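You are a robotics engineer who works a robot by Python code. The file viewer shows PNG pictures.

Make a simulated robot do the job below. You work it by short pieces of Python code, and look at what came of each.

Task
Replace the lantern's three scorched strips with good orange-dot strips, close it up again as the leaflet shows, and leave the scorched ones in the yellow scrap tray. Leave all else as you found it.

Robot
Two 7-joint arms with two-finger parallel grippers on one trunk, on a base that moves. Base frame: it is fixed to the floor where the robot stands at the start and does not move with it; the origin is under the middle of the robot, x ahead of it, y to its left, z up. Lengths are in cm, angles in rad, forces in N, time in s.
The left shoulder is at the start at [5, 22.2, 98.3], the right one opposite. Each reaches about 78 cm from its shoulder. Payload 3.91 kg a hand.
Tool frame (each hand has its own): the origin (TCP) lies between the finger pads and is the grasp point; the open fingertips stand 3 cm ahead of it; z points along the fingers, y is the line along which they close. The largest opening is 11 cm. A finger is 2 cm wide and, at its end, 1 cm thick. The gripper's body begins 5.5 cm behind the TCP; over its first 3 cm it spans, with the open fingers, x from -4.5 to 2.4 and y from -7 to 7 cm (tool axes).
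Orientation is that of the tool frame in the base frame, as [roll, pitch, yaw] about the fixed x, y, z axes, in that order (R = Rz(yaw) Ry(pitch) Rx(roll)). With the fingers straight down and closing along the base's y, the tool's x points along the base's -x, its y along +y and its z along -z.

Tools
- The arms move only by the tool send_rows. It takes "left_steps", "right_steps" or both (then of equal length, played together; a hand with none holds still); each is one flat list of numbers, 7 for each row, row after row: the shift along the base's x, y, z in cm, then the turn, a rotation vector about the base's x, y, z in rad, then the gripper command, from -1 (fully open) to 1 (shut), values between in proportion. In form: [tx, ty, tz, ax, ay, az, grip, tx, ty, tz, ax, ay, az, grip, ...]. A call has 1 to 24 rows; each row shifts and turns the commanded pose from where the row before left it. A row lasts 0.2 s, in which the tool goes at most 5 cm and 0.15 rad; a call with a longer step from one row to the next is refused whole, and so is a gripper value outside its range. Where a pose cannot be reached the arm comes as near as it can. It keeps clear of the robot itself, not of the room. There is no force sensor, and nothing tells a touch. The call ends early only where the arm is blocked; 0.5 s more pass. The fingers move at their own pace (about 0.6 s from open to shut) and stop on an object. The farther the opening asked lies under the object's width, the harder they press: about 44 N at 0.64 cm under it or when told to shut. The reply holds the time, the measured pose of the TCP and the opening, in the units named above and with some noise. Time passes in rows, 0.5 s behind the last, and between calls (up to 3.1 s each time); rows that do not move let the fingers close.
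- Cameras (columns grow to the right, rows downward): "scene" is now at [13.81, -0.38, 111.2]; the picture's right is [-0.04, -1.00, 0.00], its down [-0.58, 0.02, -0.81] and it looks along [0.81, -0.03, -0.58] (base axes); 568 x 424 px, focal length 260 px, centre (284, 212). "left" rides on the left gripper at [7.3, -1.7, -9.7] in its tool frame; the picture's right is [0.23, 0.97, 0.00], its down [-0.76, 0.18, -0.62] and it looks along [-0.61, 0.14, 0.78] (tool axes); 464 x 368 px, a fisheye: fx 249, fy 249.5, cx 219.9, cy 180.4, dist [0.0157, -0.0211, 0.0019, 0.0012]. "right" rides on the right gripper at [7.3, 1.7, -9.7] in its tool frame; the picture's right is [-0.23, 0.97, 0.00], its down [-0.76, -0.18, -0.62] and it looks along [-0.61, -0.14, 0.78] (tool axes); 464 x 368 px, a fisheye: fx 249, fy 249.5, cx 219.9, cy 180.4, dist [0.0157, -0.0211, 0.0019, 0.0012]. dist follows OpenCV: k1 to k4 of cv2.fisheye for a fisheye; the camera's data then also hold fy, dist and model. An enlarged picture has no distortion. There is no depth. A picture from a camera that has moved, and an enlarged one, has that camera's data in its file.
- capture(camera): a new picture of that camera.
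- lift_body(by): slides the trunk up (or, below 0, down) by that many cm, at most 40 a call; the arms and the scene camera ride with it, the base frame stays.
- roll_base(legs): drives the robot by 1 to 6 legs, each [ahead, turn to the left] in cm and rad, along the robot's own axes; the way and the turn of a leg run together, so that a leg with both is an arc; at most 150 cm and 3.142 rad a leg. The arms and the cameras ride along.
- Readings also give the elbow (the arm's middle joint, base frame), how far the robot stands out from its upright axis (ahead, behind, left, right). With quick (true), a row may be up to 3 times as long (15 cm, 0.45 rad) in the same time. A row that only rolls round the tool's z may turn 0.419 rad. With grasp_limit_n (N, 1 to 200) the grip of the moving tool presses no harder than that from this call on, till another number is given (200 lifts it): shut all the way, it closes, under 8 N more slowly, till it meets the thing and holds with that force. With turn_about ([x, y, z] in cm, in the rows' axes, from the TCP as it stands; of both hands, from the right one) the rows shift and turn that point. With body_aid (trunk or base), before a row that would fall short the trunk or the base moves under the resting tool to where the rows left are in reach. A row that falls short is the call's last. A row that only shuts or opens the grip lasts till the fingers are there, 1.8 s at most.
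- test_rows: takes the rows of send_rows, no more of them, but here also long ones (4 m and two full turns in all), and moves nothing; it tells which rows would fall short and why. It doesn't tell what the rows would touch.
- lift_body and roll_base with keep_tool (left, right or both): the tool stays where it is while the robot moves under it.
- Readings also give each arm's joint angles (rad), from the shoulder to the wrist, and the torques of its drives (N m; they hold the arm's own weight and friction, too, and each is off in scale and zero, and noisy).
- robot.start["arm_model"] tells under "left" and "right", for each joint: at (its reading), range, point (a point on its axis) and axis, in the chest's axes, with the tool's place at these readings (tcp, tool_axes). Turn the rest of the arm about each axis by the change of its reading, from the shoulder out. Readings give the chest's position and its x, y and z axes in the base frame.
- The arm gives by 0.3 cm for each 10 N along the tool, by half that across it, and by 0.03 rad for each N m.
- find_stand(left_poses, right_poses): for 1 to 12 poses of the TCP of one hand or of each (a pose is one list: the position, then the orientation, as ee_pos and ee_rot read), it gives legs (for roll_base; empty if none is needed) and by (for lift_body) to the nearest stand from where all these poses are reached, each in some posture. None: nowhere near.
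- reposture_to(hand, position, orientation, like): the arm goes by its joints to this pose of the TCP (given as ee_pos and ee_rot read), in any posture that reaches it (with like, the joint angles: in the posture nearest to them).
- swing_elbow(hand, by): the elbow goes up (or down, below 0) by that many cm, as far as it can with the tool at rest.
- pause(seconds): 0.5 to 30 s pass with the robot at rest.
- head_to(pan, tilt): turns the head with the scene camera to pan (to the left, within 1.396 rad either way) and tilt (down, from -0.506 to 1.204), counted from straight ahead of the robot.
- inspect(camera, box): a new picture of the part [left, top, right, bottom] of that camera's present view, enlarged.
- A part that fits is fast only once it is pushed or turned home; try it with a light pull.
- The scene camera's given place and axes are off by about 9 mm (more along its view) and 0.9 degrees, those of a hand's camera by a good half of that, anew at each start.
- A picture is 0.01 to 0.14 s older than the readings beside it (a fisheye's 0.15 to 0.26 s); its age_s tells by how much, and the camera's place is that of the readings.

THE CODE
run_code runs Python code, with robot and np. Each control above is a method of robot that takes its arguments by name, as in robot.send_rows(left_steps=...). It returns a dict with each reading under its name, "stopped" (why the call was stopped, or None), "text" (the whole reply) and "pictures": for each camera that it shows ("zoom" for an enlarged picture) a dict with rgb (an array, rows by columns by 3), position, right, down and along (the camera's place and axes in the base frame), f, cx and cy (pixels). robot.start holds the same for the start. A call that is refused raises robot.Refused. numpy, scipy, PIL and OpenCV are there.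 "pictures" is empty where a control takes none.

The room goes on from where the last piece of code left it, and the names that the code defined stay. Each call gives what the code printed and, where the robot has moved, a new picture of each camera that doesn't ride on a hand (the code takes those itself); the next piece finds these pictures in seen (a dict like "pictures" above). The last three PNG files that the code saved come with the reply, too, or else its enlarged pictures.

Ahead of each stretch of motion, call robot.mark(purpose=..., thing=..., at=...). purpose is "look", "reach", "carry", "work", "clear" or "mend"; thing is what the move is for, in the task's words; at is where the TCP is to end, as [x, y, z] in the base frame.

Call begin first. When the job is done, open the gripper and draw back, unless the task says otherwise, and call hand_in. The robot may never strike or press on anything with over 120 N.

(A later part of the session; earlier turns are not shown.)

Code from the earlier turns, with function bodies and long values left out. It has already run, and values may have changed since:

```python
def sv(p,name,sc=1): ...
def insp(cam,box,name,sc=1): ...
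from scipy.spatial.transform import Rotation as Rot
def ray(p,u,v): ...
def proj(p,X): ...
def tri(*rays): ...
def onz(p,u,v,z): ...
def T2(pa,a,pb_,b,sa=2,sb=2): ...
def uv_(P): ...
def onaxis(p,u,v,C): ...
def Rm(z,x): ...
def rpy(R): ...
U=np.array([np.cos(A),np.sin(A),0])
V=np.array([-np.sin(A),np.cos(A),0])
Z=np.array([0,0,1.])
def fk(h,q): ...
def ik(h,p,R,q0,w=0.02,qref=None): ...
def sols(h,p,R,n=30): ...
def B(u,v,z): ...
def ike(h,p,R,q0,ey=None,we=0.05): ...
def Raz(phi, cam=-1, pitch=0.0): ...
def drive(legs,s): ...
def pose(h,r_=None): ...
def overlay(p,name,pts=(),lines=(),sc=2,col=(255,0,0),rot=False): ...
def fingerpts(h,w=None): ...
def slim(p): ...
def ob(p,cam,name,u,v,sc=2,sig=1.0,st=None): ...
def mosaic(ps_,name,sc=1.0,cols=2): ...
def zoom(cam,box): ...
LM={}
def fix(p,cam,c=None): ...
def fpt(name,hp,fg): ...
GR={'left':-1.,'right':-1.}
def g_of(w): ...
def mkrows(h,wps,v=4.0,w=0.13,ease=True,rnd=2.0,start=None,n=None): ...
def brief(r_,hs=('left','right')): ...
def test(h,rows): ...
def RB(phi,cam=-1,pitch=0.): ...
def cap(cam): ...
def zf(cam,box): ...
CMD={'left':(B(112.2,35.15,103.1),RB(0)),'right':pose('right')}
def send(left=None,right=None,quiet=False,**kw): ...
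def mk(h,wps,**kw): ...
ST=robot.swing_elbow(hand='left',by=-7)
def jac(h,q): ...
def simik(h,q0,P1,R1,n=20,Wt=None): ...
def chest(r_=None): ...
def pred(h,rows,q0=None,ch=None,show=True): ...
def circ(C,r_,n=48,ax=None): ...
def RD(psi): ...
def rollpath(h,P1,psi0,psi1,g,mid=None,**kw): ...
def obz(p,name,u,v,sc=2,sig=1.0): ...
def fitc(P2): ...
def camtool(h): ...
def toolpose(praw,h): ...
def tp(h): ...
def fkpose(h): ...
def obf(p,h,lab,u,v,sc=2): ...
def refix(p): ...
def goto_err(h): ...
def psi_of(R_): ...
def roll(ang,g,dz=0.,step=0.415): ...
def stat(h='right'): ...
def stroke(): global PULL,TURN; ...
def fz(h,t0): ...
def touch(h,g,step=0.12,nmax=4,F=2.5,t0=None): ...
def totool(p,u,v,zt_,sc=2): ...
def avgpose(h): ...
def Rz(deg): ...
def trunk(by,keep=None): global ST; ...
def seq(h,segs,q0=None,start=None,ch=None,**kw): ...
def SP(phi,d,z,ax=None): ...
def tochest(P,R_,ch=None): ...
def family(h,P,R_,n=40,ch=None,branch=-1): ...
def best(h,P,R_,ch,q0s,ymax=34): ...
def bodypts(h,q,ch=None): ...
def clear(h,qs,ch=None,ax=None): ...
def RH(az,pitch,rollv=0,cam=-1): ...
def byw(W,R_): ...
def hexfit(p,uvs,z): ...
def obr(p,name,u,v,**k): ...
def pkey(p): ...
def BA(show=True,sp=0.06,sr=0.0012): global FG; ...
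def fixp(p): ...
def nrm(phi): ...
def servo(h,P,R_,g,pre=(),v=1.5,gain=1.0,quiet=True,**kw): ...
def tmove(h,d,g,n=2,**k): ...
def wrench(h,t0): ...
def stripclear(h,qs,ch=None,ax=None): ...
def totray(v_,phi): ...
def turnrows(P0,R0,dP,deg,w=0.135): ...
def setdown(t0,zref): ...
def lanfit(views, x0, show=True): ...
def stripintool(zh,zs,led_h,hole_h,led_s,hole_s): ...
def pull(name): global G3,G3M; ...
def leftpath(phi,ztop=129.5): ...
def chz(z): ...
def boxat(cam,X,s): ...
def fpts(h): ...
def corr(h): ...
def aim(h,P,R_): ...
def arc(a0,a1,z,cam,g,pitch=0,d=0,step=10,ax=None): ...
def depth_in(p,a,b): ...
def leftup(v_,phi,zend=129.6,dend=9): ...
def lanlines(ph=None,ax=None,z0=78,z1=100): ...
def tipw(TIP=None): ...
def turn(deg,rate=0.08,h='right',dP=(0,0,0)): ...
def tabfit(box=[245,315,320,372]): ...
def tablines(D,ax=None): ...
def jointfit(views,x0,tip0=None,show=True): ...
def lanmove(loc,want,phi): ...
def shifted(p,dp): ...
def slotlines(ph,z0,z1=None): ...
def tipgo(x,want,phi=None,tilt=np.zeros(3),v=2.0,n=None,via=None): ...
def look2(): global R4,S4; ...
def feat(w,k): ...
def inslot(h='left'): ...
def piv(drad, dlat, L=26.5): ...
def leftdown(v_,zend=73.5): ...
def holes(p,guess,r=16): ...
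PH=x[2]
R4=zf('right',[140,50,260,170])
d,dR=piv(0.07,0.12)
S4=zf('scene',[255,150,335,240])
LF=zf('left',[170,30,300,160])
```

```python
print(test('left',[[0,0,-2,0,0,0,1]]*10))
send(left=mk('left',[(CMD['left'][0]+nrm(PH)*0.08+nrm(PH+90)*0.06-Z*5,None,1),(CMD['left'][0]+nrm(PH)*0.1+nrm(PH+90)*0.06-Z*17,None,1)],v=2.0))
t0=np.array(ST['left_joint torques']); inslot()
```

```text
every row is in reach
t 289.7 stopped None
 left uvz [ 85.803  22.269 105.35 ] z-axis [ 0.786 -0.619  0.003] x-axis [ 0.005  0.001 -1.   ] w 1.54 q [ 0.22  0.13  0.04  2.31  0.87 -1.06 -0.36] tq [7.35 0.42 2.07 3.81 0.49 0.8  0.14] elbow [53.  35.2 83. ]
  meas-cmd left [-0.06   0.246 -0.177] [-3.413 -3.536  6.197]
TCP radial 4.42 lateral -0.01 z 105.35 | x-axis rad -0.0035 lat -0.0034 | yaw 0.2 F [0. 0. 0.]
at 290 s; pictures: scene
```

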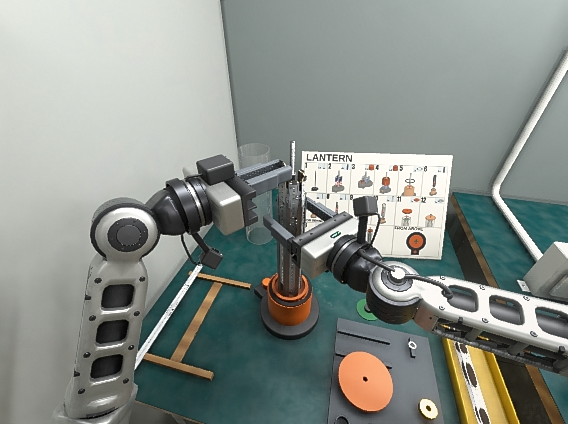

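```python
LF=zf('left',[150,70,310,230]); overlay(LF,'c.png',rot=True)
R4=zf('right',[60,0,290,230]); overlay(R4,'b.png')
```

```text
at 290 s; pictures: c.png, b.png
```

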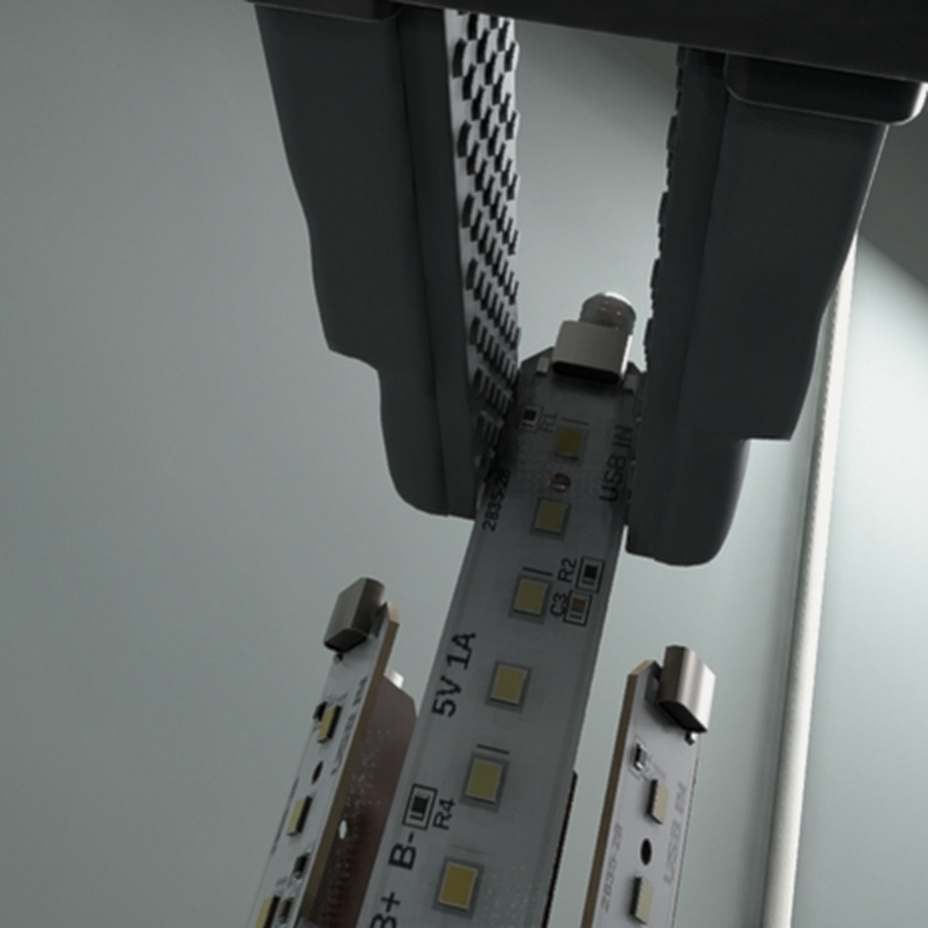

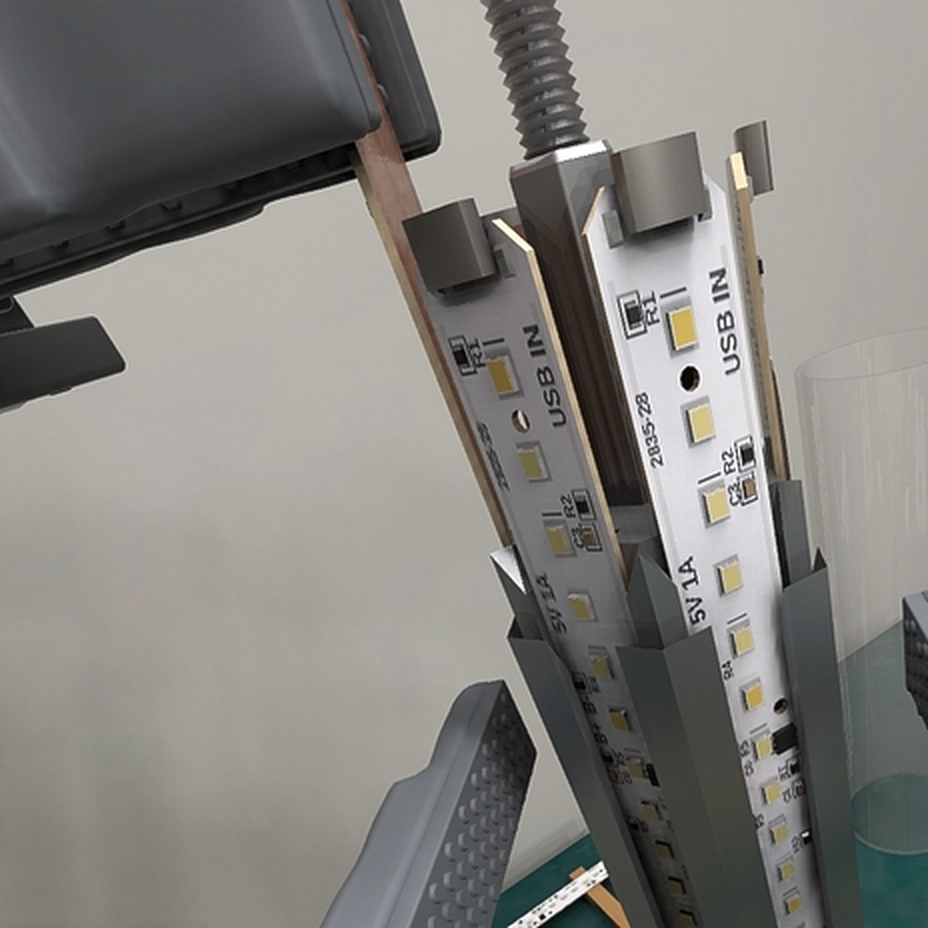

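```python
send(left=mk('left',[(CMD['left'][0]+nrm(PH)*0.25-Z*0.35,None,1),(CMD['left'][0]+nrm(PH)*0.25-Z*1.5,None,1)],n=4),grasp_limit_n=3,quiet=True)
inslot(); print(ST['left_grip_width'])
if abs(wrench('left',t0)[0])<3.5:
    send(left=mk('left',[(CMD['left'][0]-Z*1.65,None,1)],n=3),quiet=True); inslot()
robot.pause(seconds=0.5)
LF=zf('left',[150,70,310,230]); overlay(LF,'a.png',rot=True)
R4=zf('right',[60,0,290,230]); overlay(R4,'b.png')
```

```text
TCP radial 4.70 lateral 0.06 z 104.27 | x-axis rad -0.0111 lat -0.0021 | yaw 0.0 F [-4.6  1.3  1.8]
1.59
at 291 s; pictures: scene, a.png, b.png
```

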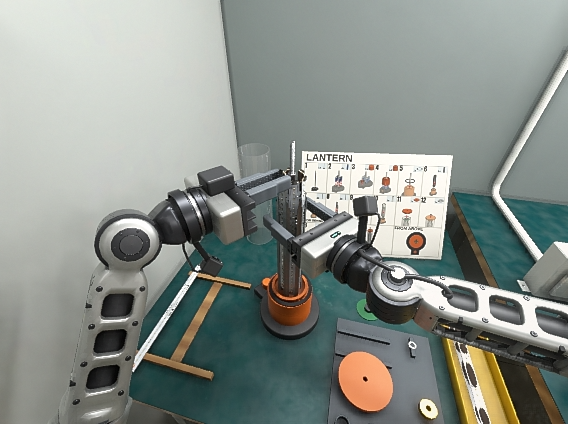

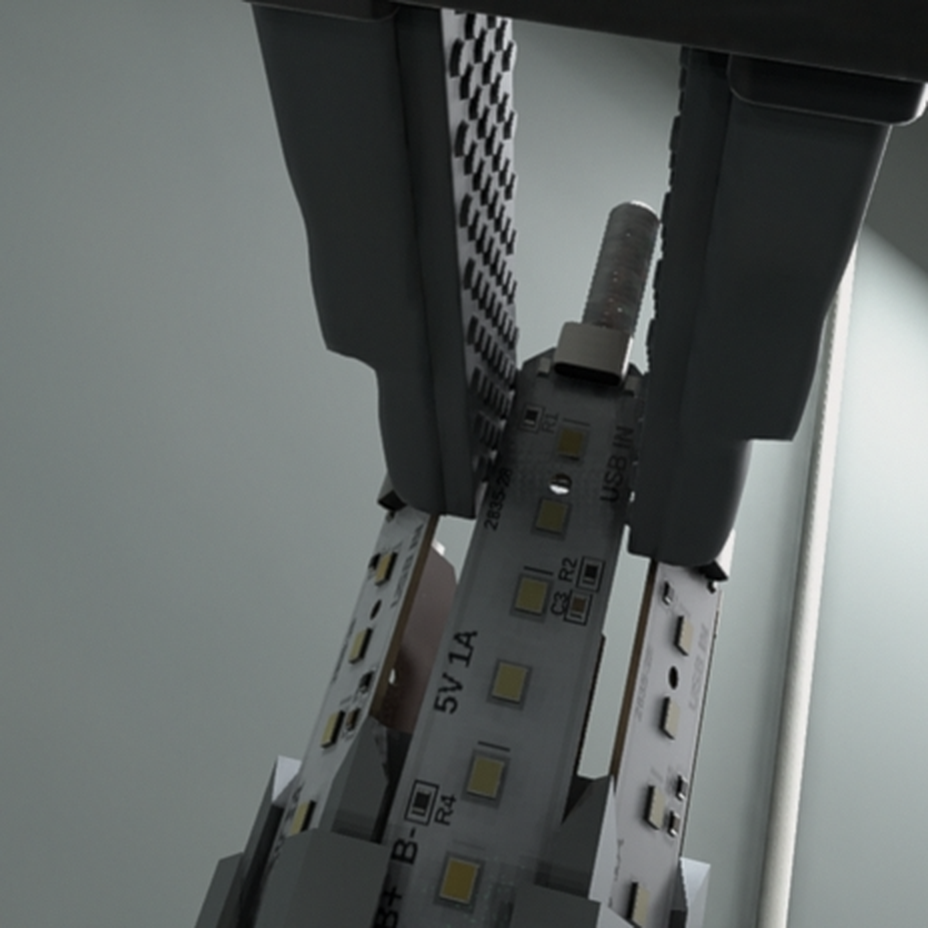

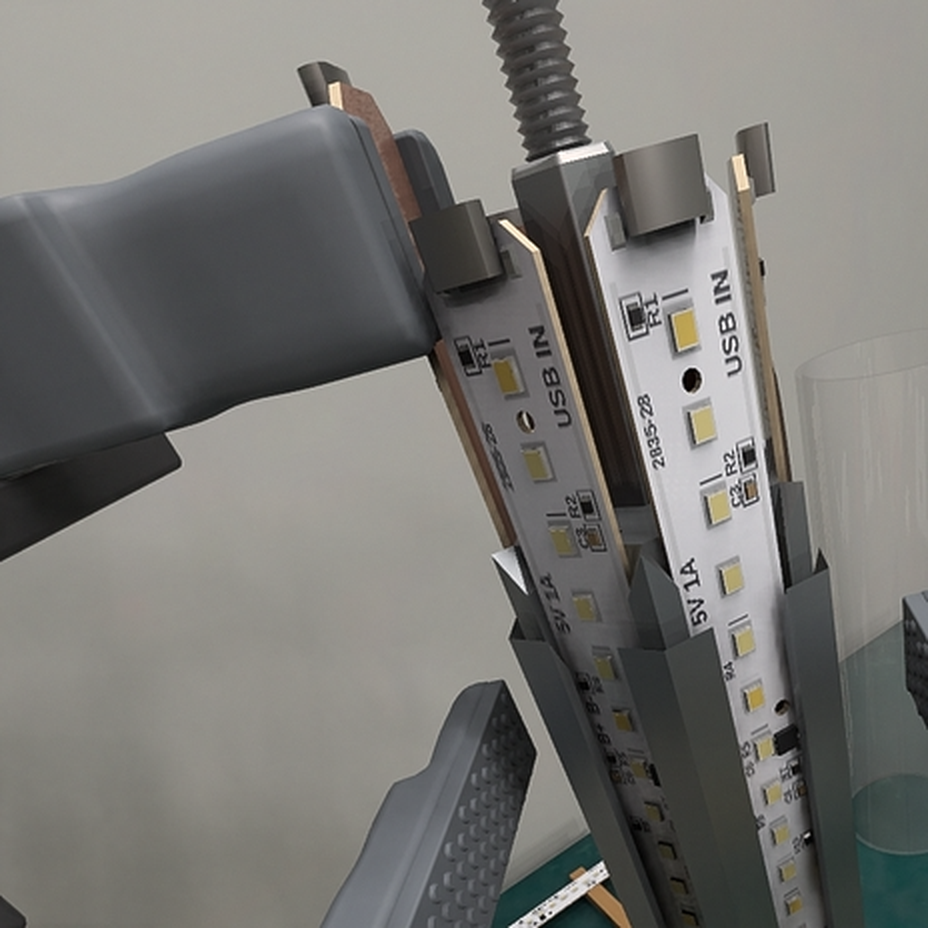

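```python
send(left=mk('left',[(CMD['left'][0]+nrm(PH)*0.15-Z*0.2,None,1),(CMD['left'][0]+nrm(PH)*0.15-Z*1.2,None,1)],n=4),grasp_limit_n=1.5,quiet=True)
inslot(); print(ST['left_grip_width'],uv_(CMD['left'][0]))
robot.pause(seconds=0.5)
LF=zf('left',[150,70,310,230]); overlay(LF,'a.png',rot=True)
R4=zf('right',[60,0,290,230]); overlay(R4,'b.png')
```

```text
TCP radial 4.62 lateral -0.08 z 102.70 | x-axis rad -0.0040 lat -0.0014 | yaw 0.2 F [-2.1  2.3  3.9]
1.55 [ 85.549  22.271 102.827]
at 293 s; pictures: scene, a.png, b.png
```

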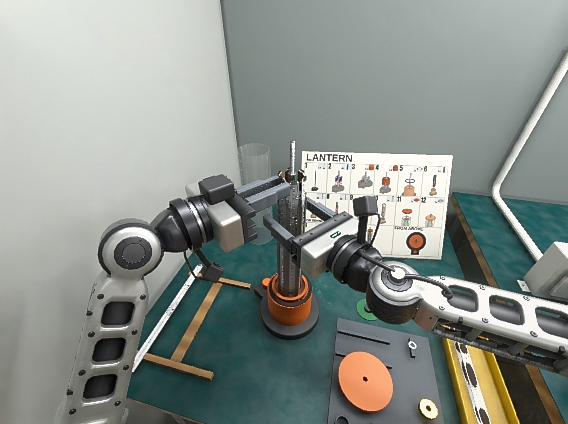

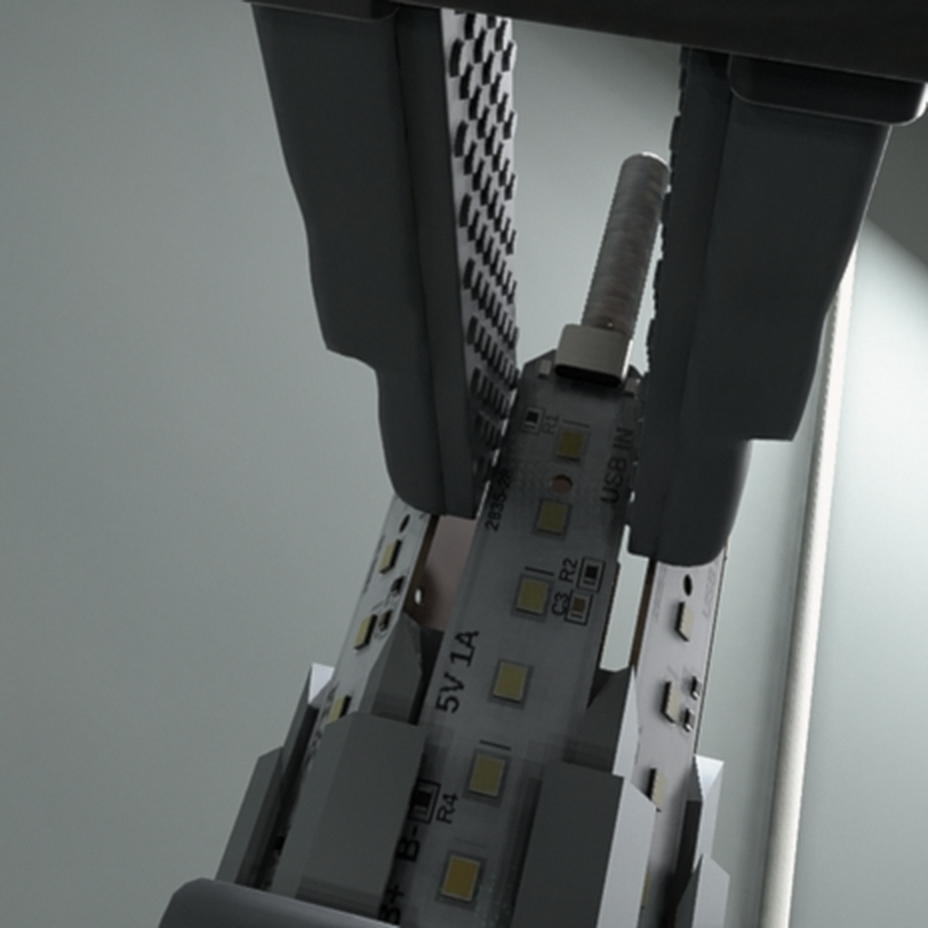

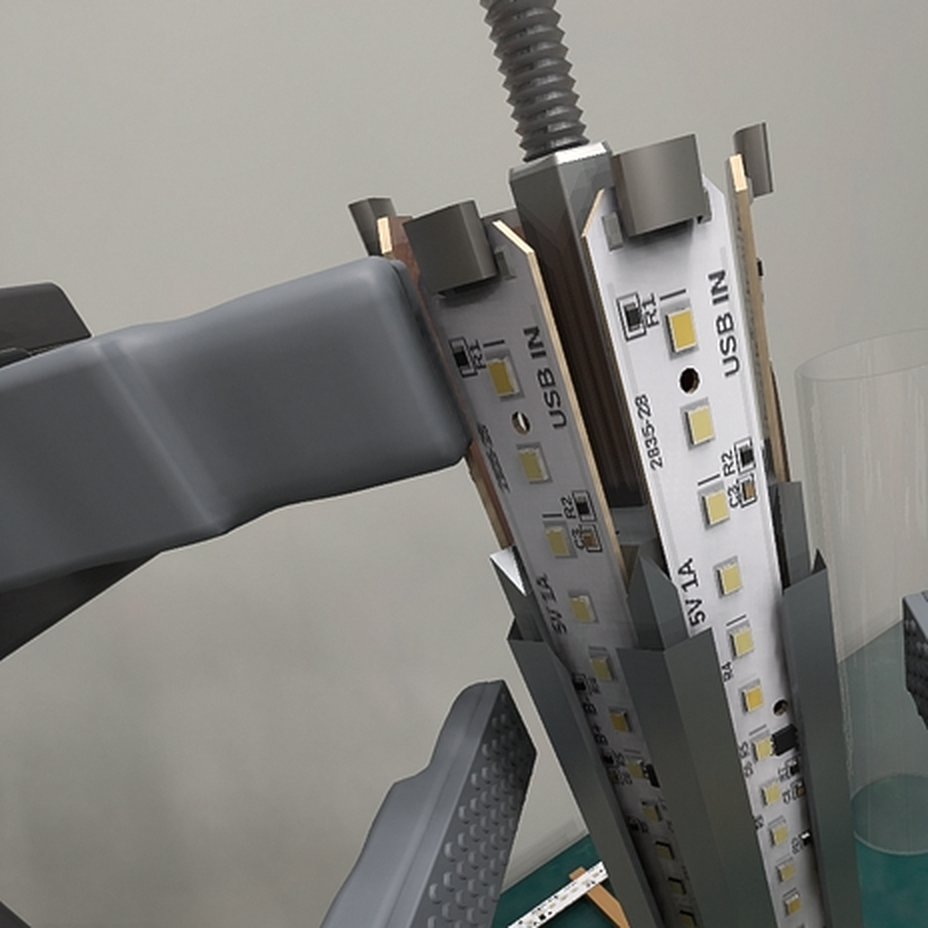

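```python
Rprev=zf('right',[130,10,270,150])
send(left=[[0,0,-0.3,0,0,0,1],[0,0,-0.3,0,0,0,1]],grasp_limit_n=5,quiet=True); inslot()
robot.pause(seconds=0.5)
R4=zf('right',[130,10,270,150]); mosaic([Rprev,R4],'b.png',sc=1.5)
LG=zf('left',[150,70,310,230]); overlay(LG,'a.png',rot=True)
def leftdown(v_,zend=73.5):
    P0=CMD['left'][0]
    return [(P0+nrm(PH)*2.2,None,g_of(2.6)),(B(89.5,29,101),RH(-16,8),None),(B(95.5,35,91),RH(0,42),None),(B(95.3,v_-3.5,81),RD(179.6),None),(B(95.3,v_,77),None,None),(B(95.3,v_,zend),None,None)]
rl=mk('left',leftdown(47.0),v=4,w=0.14); o=pred('left',rl); print(clear('left',o['qs'][2:]),o['qs'][:,5].min(),np.round(o['el'][:,1],0)); print(test('left',rl))
rr=mk('right',arc(51.5,111.5,95,1,g_of(7.5),d=0.0),w=0.1); o=pred('right',rr); print(test('right',rr))
```

```text
TCP radial 4.81 lateral -0.07 z 102.32 | x-axis rad -0.0101 lat -0.0005 | yaw 0.1 F [-4.9  2.8  3.2]
cell 696 696 [(464, 464), (464, 464)]
left rows 18: q end [ 0.85  0.27  0.09  0.72  0.1  -1.58 -0.26] margin 0.15 (j6) maxdq 0.22 elbow v 32.3..39.5 z>=82.0 end [67.2 39.4 93.8] wrist v<=47.0 err 0.00
lantern 2.3 lowest 69.0 wall -1.3 -1.8545390643279742 [36. 35. 34. 33. 32. 32. 32. 33. 33. 34. 35. 36. 36. 37. 38. 39. 39. 39.]
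every row is in reach
right rows 12: q end [ 1.1   0.05 -1.09  0.72 -0.62  1.36 -1.66] margin 0.45 (j2) maxdq 0.20 elbow v -24.2..-12.8 z>=94.2 end [ 71.4 -12.8  98.5] wrist v<=3.3 err 0.00
every row is in reach
at 295 s; pictures: scene, b.png, a.png
```

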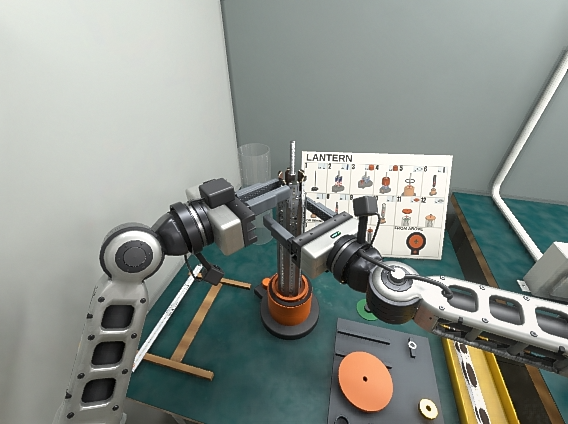

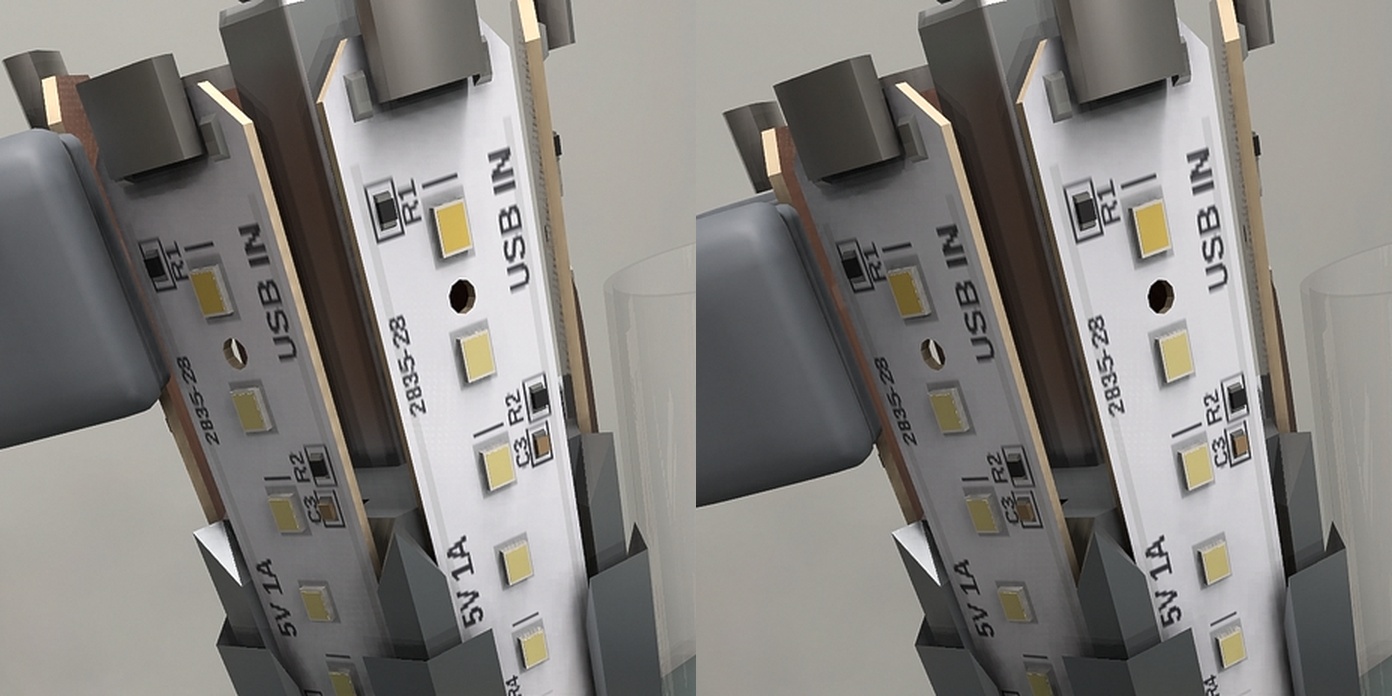

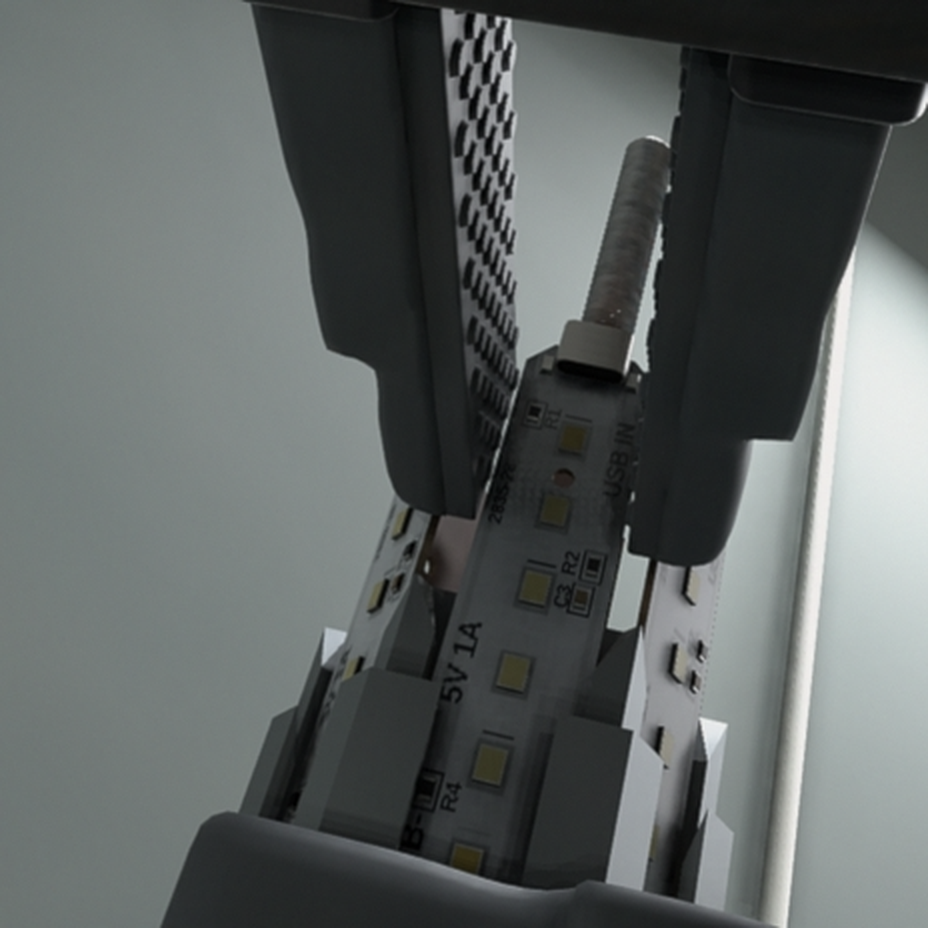

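```python
P0=CMD['left'][0]
robot.mark(purpose='clear',thing='good strip in its slot',at=list(P0+nrm(PH)*2.2))
send(left=[[*(Z*0.15+nrm(PH)*0.05),0,0,0,g_of(2.1)],[0,0,0,0,0,0,g_of(2.1)]],quiet=True)
PK1=(B(95.35,47.2,70.15),RD(179.6))
robot.mark(purpose='reach',thing='third good orange-dot strip',at=list(PK1[0]))
rl=mk('left',leftdown(46.9),v=3.6,w=0.14)
Pg=SP(PH+150,0,95)+V*0.15+Z*0.05
wr_=arc(51.5,PH+150,95.05,1,g_of(7.5),d=0.0); wr_[-1]=(Pg,wr_[-1][1],g_of(7.0))
rr=mk('right',wr_,w=0.1); rr=np.vstack([np.tile([0,0,0,0,0,0,GR['right']],(4,1)),rr])
send(left=rl,right=rr)
```

```text
t 300.2 stopped None
 left uvz [95.258 47.138 73.34 ] z-axis [ 0.006  0.002 -1.   ] x-axis [-1.     0.007 -0.006] w 2.60 q [ 0.86  0.27  0.08  0.7   0.12 -1.58 -0.26] tq [14.25  2.31  1.76  5.18 -0.02 -0.24  0.16] elbow [67.5 39.7 93.9]
 right uvz [89.327 19.29  94.85 ] z-axis [-0.371  0.929  0.003] x-axis [-0.003 -0.005  1.   ] w 6.98 q [ 1.1   0.04 -1.07  0.7  -0.64  1.38 -1.66] tq [ 9.53 -2.88  5.64  3.6   0.94  0.16 -0.11] elbow [ 71.6 -12.7  98.5]
  meas-cmd left [-0.042  0.238 -0.16 ] [ 1.549 -6.011 -0.421]
  meas-cmd right [-0.056 -0.311 -0.2  ] [ 4.925 -3.056  2.208]
at 300 s; pictures: scene
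```

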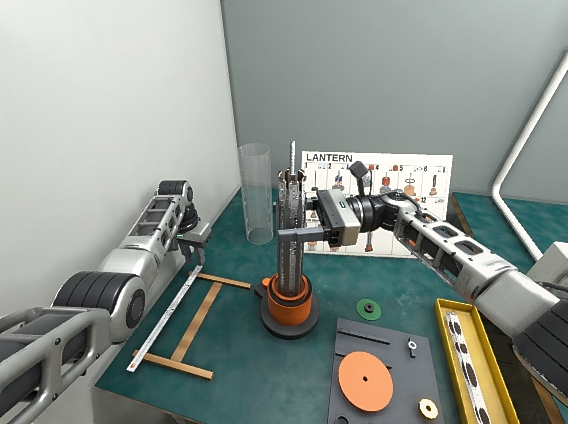

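```python
S4=zf('scene',[255,135,345,210]); overlay(S4,'b.png',[SP(PH+60*k,2.16,104.15) for k in range(6)]+fpts('right'))
LE=zf('left',boxat('left',B(93,47.1,67.5),140)); overlay(LE,'a.png',[LM['g1a'],LM['g1b']],rot=True)
S5=zf('scene',[120,175,250,290]); overlay(S5,'c.png',[],[[B(u,55.4,z) for u in (70,110)] for z in (66,78,92)])
```

```text
at 300 s; pictures: b.png, a.png, c.png
```

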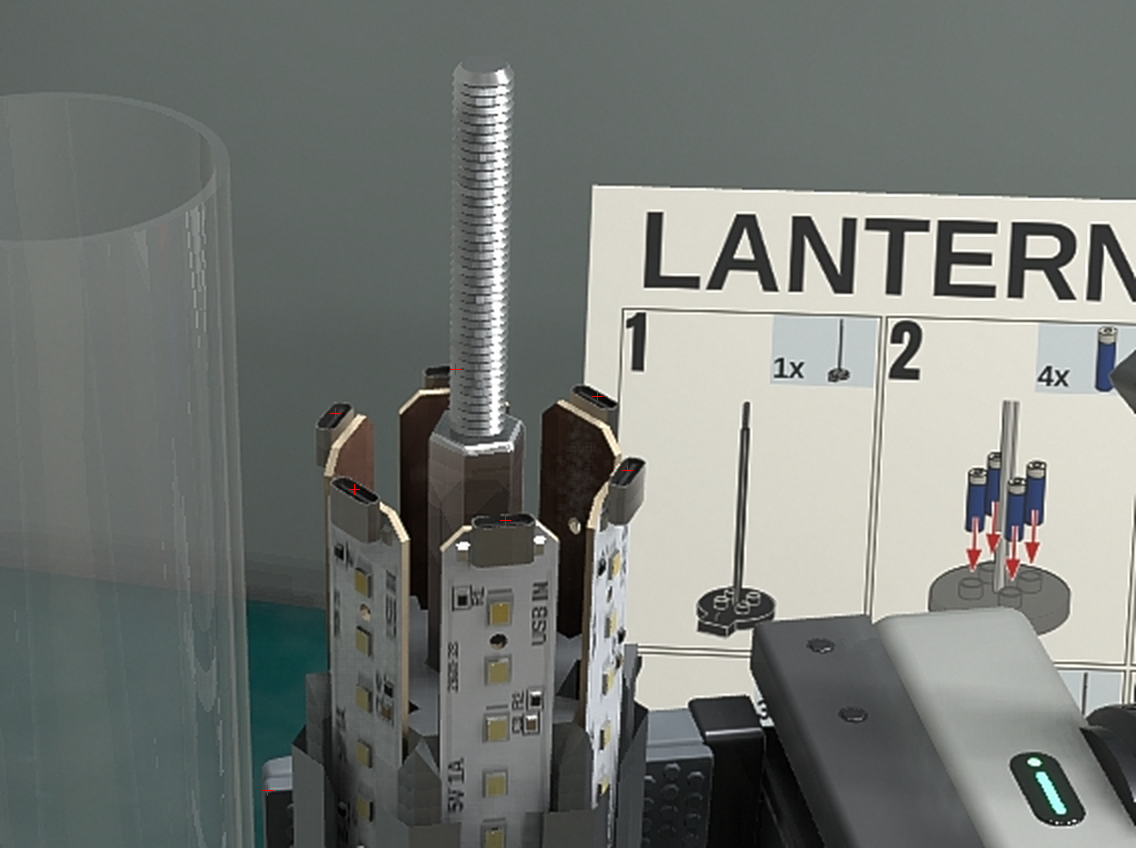

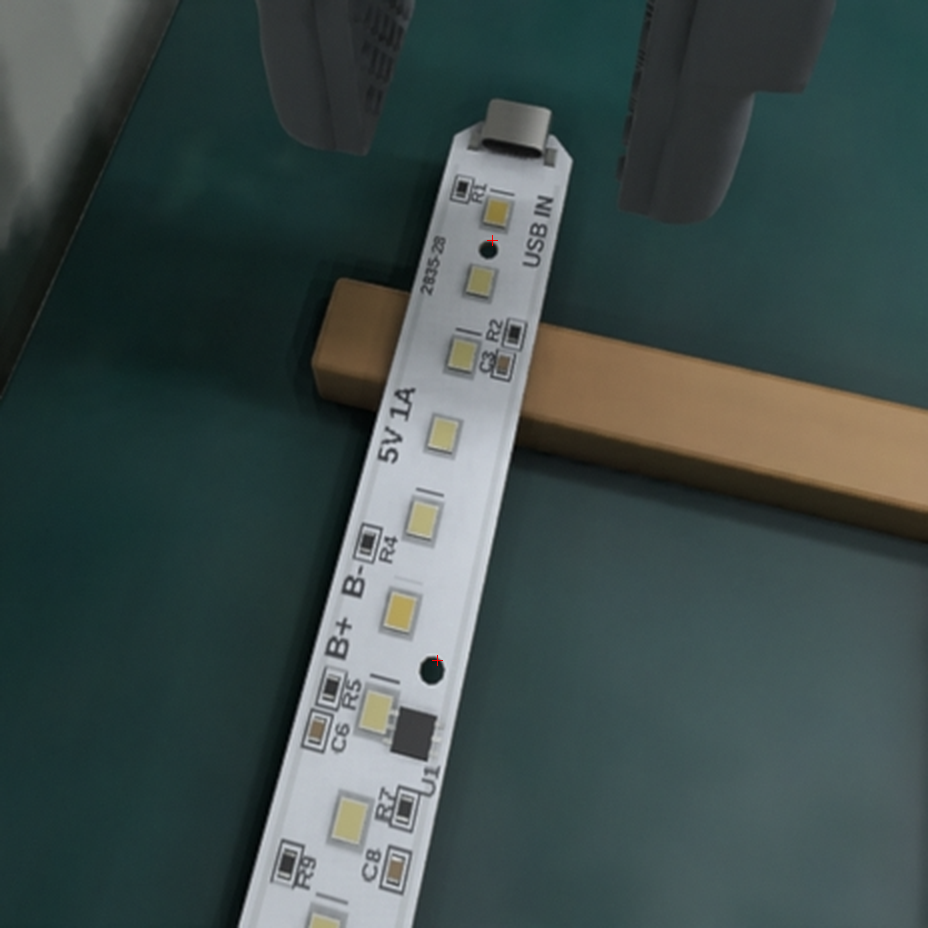

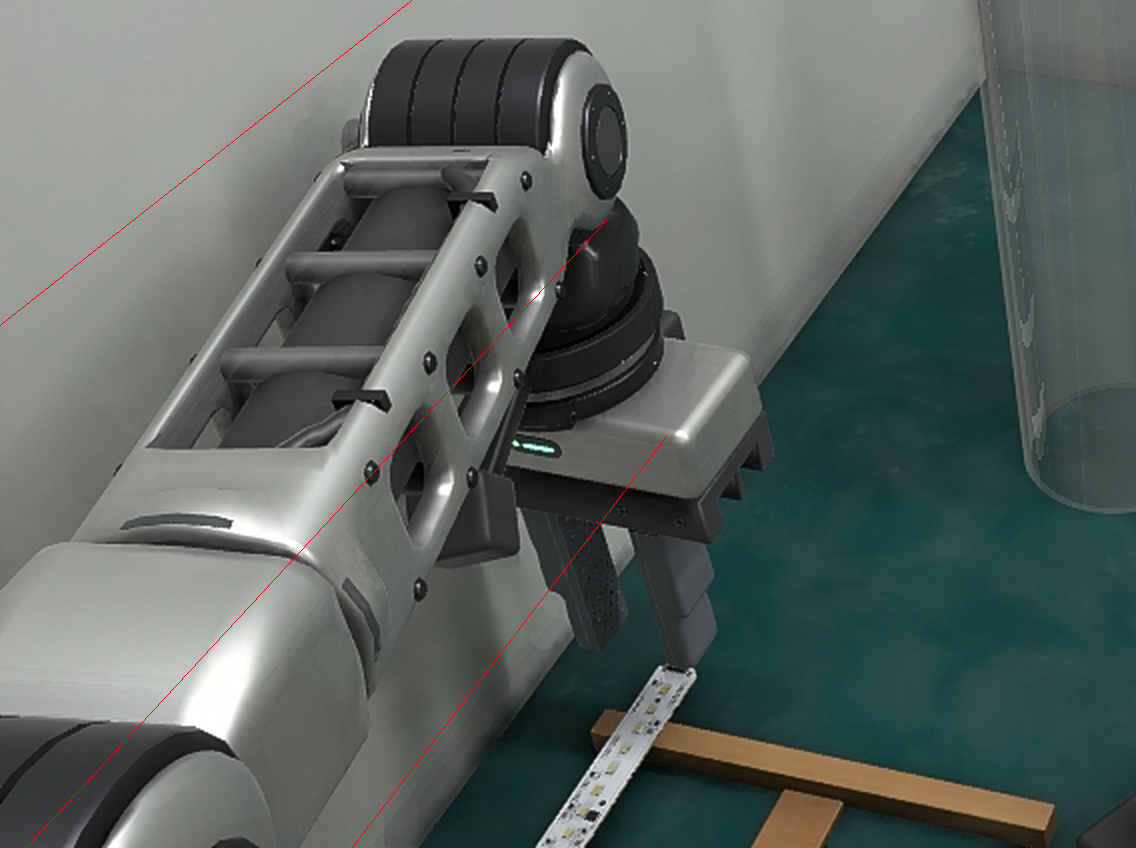

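```python
hs=holes(LE,[(488,250),(432,670)],r=12); print(hs); GA,GB=depth_in(LE,*hs)
print('yaw in tool',np.degrees(np.arctan2(GB[1]-GA[1],GB[0]-GA[0])-np.arctan2(-0.445,4.758)))
Pm,Rm_=corr('left'); d=Rm_@(GA-np.array([0.3,0,2.70])); print(uv_(d))
dR=RD(179.6)@Rm_.T
rl=mk('left',[(CMD['left'][0]+d,dR@CMD['left'][1],g_of(2.6))],n=4)
robot.mark(purpose='reach',thing='lantern core',at=list(CMD['right'][0]))
send(right=[[0,0,0,0,0,0,1]],grasp_limit_n=200,quiet=True); print('w',ST['right_grip_width']); t0r=np.array(ST['right_joint torques'])
def sweep(deg,dP=(0,0,0),lift=0.32,rate=0.085):
    n=int(np.ceil(abs(np.radians(deg))/rate))+2; s=np.ones(n); s[0]=.3; s[1]=.6; s[-1]=.5; s/=s.sum()
    z=np.zeros(n); z[1:4]=lift/3
    return np.array([[*(np.array(dP)*k+Z*zz),0,0,np.radians(deg)*k,1] for k,zz in zip(s,z)])
rr=sweep(-90,dP=-U*0.3+V*0.4); o=pred('right',rr)
robot.mark(purpose='work',thing='turn the lantern on the bench',at=list(CMD['right'][0]))
send(left=rl,right=rr)
```

```text
[(np.float64(488.5), np.float64(250.0)), (np.float64(432.5), np.float64(671.0))]
cam [  7.653  -1.289 -10.349] hole a [0.373 0.116 5.912] hole b [ 5.131 -0.335  5.912]
yaw in tool -0.06969720267719404
[-0.06   0.121 -3.212]
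w 4.64
right rows 21: q end [ 1.08  0.17 -1.61  1.75 -0.51 -1.22 -1.54] margin 0.46 (j2) maxdq 0.18 elbow v -23.6..-12.9 z>=94.1 end [ 70.6 -16.1  97. ] wrist v<=12.7 err 0.00
t 305.9 stopped None
 left uvz [95.374 47.33  70.07 ] z-axis [ 0.001  0.003 -1.   ] x-axis [-1.     0.007 -0.001] w 2.60 q [ 0.89  0.27  0.07  0.54  0.11 -1.45 -0.28] tq [14.48  2.22  1.65  4.84 -0.04 -0.22  0.13] elbow [68.1 39.4 94.3]
 right uvz [89.218 19.756 95.05 ] z-axis [ 0.925  0.379 -0.009] x-axis [0.008 0.004 1.   ] w 4.64 q [ 1.11  0.17 -1.64  1.75 -0.48 -1.23 -1.51] tq [11.23 -3.58 14.24  4.63 -2.59 -0.57 -0.51] elbow [ 71.1 -15.9  97.7]
  meas-cmd left [ 0.135  0.309 -0.218] [ 4.056 -4.829  1.389]
  meas-cmd right [ 0.135 -0.244 -0.32 ] [-4.183  7.738 10.819]
at 306 s; pictures: scene
```

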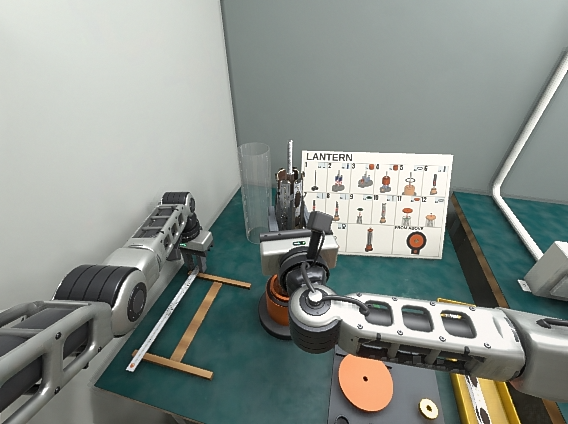

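```python
LE=zf('left',[170,30,300,160]); overlay(LE,'a.png',rot=True); hs=holes(LE,[(614,102),(544,614)]); print(hs); GA,GB=depth_in(LE,*hs)
S4=zf('scene',[255,135,345,210]); overlay(S4,'b.png',[SP(PH-90+60*k,2.16,104.15,(89.1,19.85)) for k in range(6)])
RC=cap('right'); overlay(RC,'c.png')
```

```text
[(np.float64(616.5), np.float64(109.5)), (np.float64(547.0), np.float64(623.5))]
cam [  7.653  -1.289 -10.349] hole a [ 0.347 -0.014  2.718] hole b [ 5.105 -0.458  2.718]
at 306 s; pictures: a.png, b.png, c.png
```

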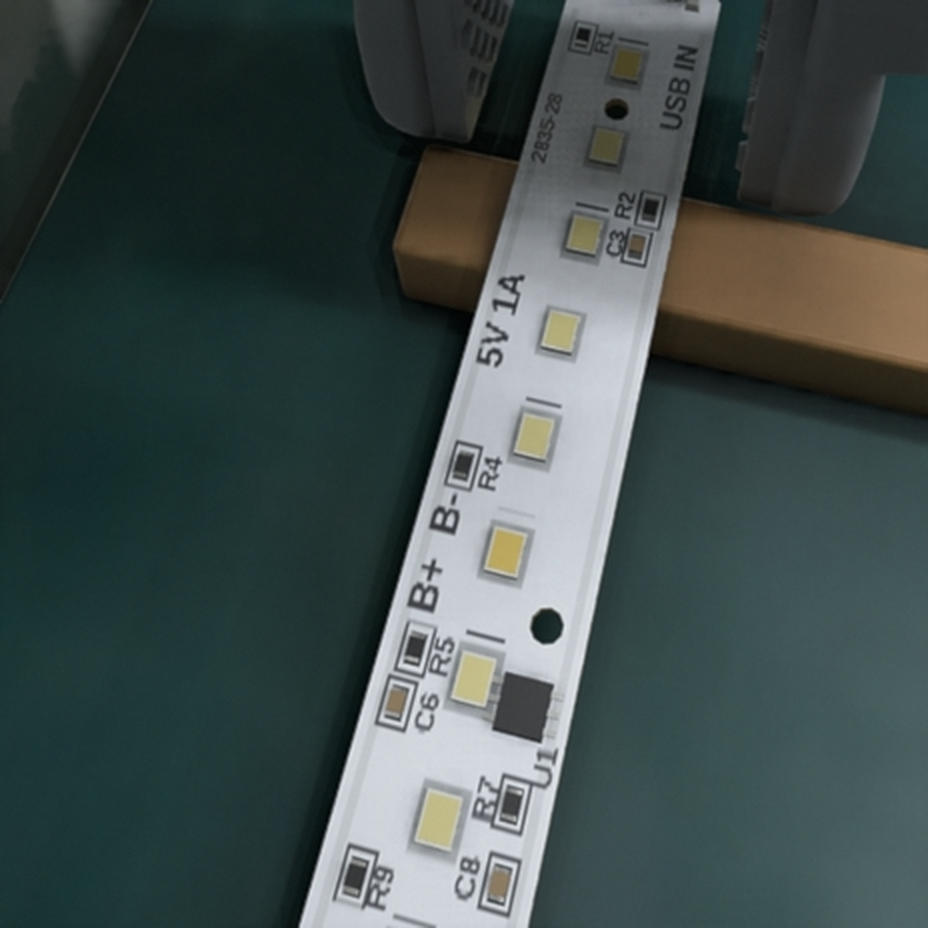

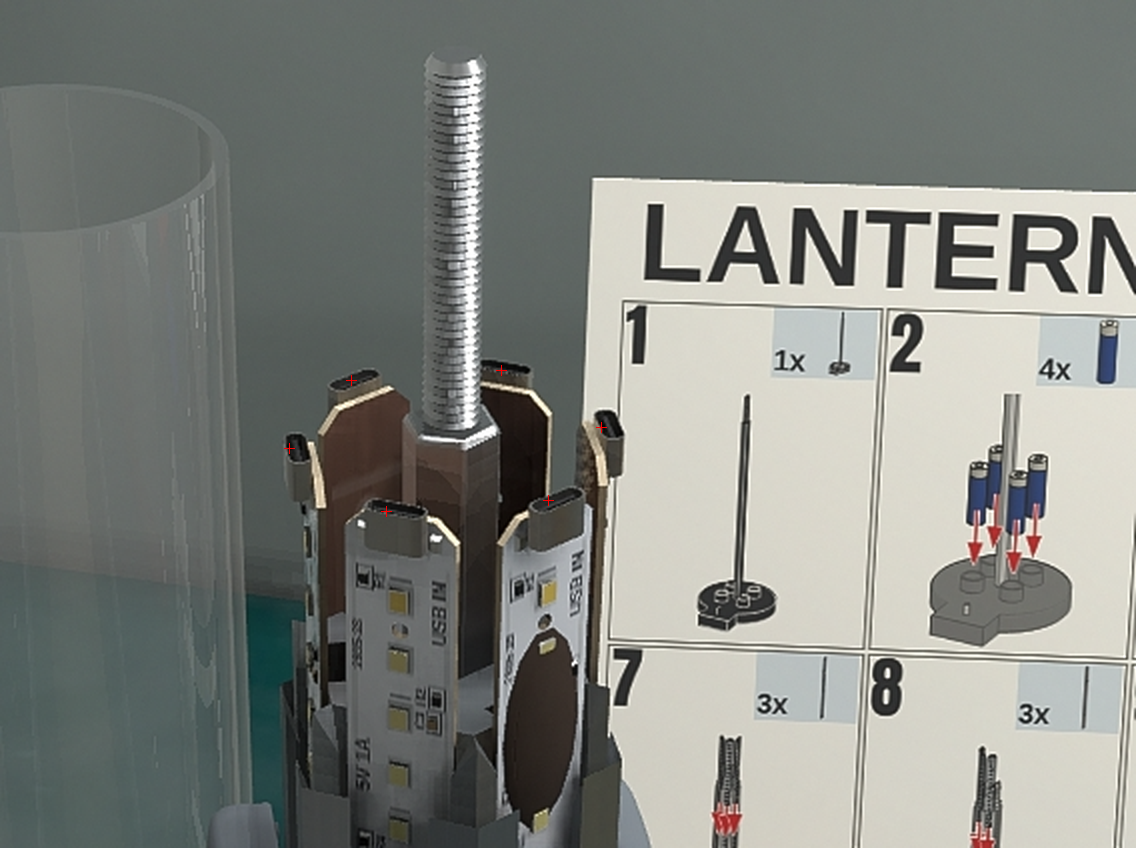

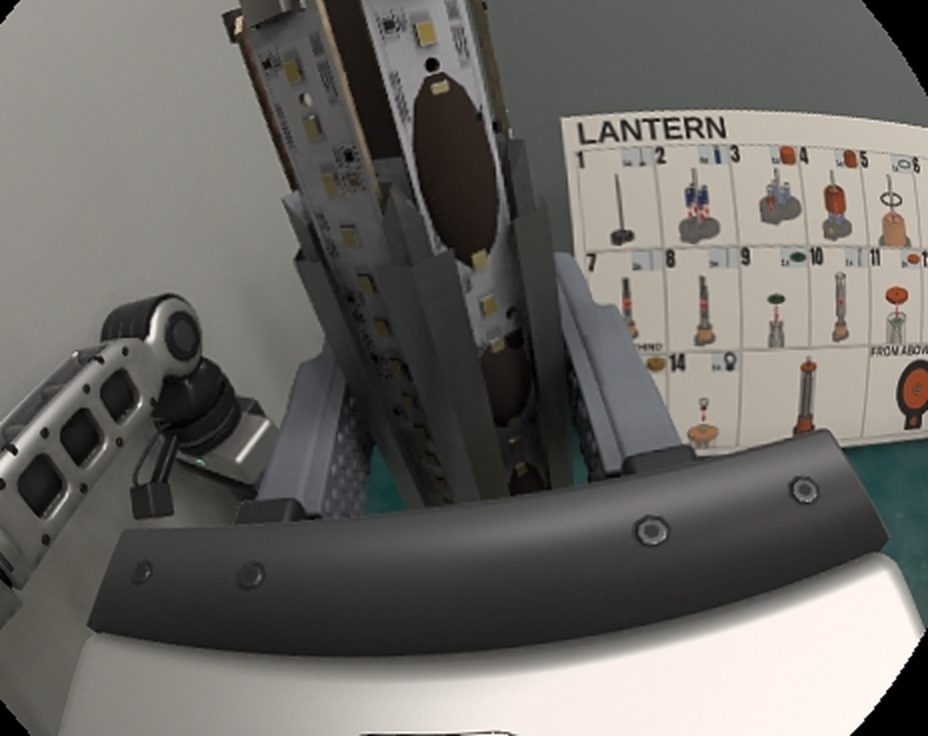

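```python
robot.mark(purpose='reach',thing='third good orange-dot strip',at=list(CMD['left'][0]))
send(left=[[0,0,0,0,0,0,1]],grasp_limit_n=15,quiet=True); print(ST['left_grip_width'])
x=lanfit([(S4,{0:(556,500),-1:(395,510),-2:(297,447),-3:(355,380),2:(506,369),1:(610,425),'rod':(456,56)})],[89.1,19.8,52]); AX=x[:2].copy(); PH=x[2]
def RU(az,p=0): return RH(az,p,0,1)
w1=[(SP(24,6.3,95.5),None,g_of(7.5)),(SP(40,7.3,100),RU(42),g_of(4)),(SP(PH,6.3,102.4),RU(PH),g_of(2.3))]
rr=mk('right',w1); o=pred('right',rr); q=o['q']; st=(SP(PH,6.3,102.4),RU(PH))
rr=mkrows('right',[(SP(PH,4.72,102.4),None,1),(SP(PH,4.72,128),None,1)],start=st,v=2); o=pred('right',rr,q0=q); q=o['q']; st=(SP(PH,4.72,128),RU(PH))
w3=[(SP(PH,8.2,128.5),None,1),(B(86,1,122),RU(35,8),1),(B(91,-13,108),RU(12,42),1),(B(95.5,-18.4,88),RU(0,80),1),(B(95.8,-18.4,76),RD(0),1),(B(95.8,-18.4,70.2),None,1)]
rr=mkrows('right',w3,start=st,v=4.2,w=0.14); o=pred('right',rr,q0=q); print(np.round(o['qs'][::3],2)); print(clear('right',o['qs'][3:]))
```

```text
1.53
axis [88.974 19.735] phi 52.25 dz 0.11 r 2.16 max res cm 0.05665158870983578
right rows 7: q end [ 1.34  0.63 -1.64  2.09 -0.38 -0.56 -1.43] margin 0.36 (j4) maxdq 0.24 elbow v -29.0..-17.0 z>=96.8 end [ 69.2 -29.  105.1] wrist v<=11.8 err 0.00
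right rows 15: q end [ 2.24  0.54 -1.75  1.91  0.58 -0.39 -1.55] margin 0.43 (j4) maxdq 0.08 elbow v -28.2..-26.8 z>=105.1 end [ 65.7 -26.8 127.1] wrist v<=0.6 err 0.00
right rows 20: q end [ 1.39  0.37 -2.28  0.71  2.12 -0.96 -2.92] margin 0.08 (j7) maxdq 0.20 elbow v -36.5..-22.5 z>=104.7 end [ 72.2 -22.5 104.7] wrist v<=-1.0 err 0.00
[[ 2.28  0.6  -1.76  1.97  0.6  -0.39 -1.56]
 [ 2.41  0.87 -1.96  2.19  0.72 -0.51 -1.66]
 [ 2.55  0.95 -2.24  2.18  1.07 -0.6  -1.93]
 [ 2.52  0.91 -2.4   2.02  1.38 -0.74 -2.17]
 [ 2.21  0.75 -2.43  1.7   1.72 -0.81 -2.4 ]
 [ 1.82  0.58 -2.37  1.23  1.99 -0.95 -2.67]
 [ 1.44  0.4  -2.29  0.77  2.11 -0.97 -2.89]]
lantern 15.3 lowest 65.4 wall 48.1
at 307 s; pictures: scene
```

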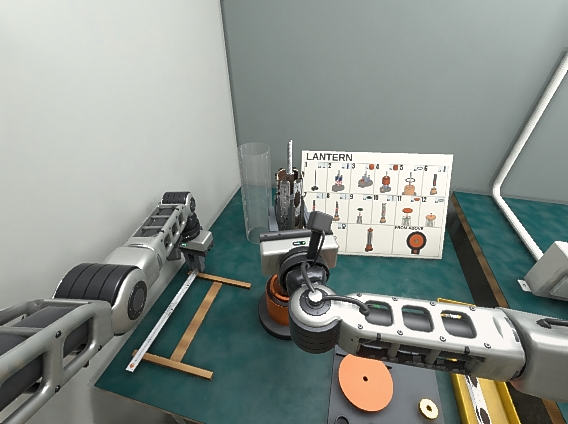

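```python
def letgo():
    r1=[[*(-Z*0.2),0,0,0.004,1],[*(-Z*0.12),0,0,0.003,1],[0,0,0,0,0,0,g_of(5.0)],[0,0,0,0,0,0,g_of(6.5)],[0,0,0,0,0,0,g_of(7.5)]]
    GR['right']=g_of(7.5)
    return np.array(r1),(CMD['right'][0]-Z*0.32,Rot.from_rotvec([0,0,0.007]).as_matrix()@CMD['right'][1])
r1,st=letgo()
off=V*0.2+Z*0.1
w1=[(SP(26,6.3,95.8)+off,RU(26),g_of(7.0)),(SP(42,7.2,100.3)+off,RU(43),g_of(4)),(SP(PH,6.4,102.4)+off,RU(PH),g_of(2.4))]
robot.mark(purpose='reach',thing='third scorched strip',at=list(SP(PH,4.72,102.4)))
send(right=np.vstack([r1,mkrows('right',w1,start=st,v=2.8,w=0.11)]))
```

```text
t 310.3 stopped None
 right uvz [ 85.021  14.564 102.41 ] z-axis [ 0.615  0.789 -0.003] x-axis [-0.004  0.007  1.   ] w 2.34 q [ 1.34  0.62 -1.64  2.1  -0.38 -0.59 -1.44] tq [ 7.17 -0.18  8.76  2.3  -0.33 -0.06 -0.02] elbow [ 69.2 -28.8 105.3]
  meas-cmd right [-0.035 -0.31  -0.09 ] [-6.543 -4.24  -3.532]
at 310 s; pictures: scene
```

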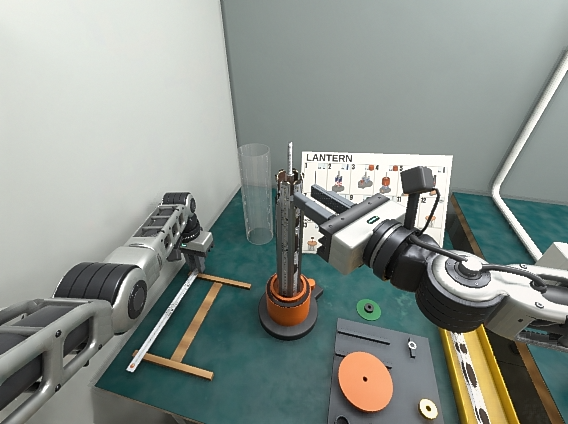

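```python
R4=zf('right',[150,100,300,250]); overlay(R4,'a.png',[SP(PH,1.98,102.13)]+[SP(PH+60*k,2.16,104.15) for k in range(6)])
S4=zf('scene',[262,140,342,200]); overlay(S4,'b.png',[SP(PH+60*k,2.16,104.15) for k in range(6)]+fpts('right'))
LE=zf('left',[170,30,300,160]); hs=holes(LE,[(616,106),(546,620)]); print(hs); GA,GB=depth_in(LE,*hs)
```

```text
[(np.float64(614.0), np.float64(110.5)), (np.float64(543.5), np.float64(627.5))]
cam [  7.653  -1.289 -10.349] hole a [0.392 0.003 2.669] hole b [ 5.15  -0.44   2.669]
at 310 s; pictures: a.png, b.png
```

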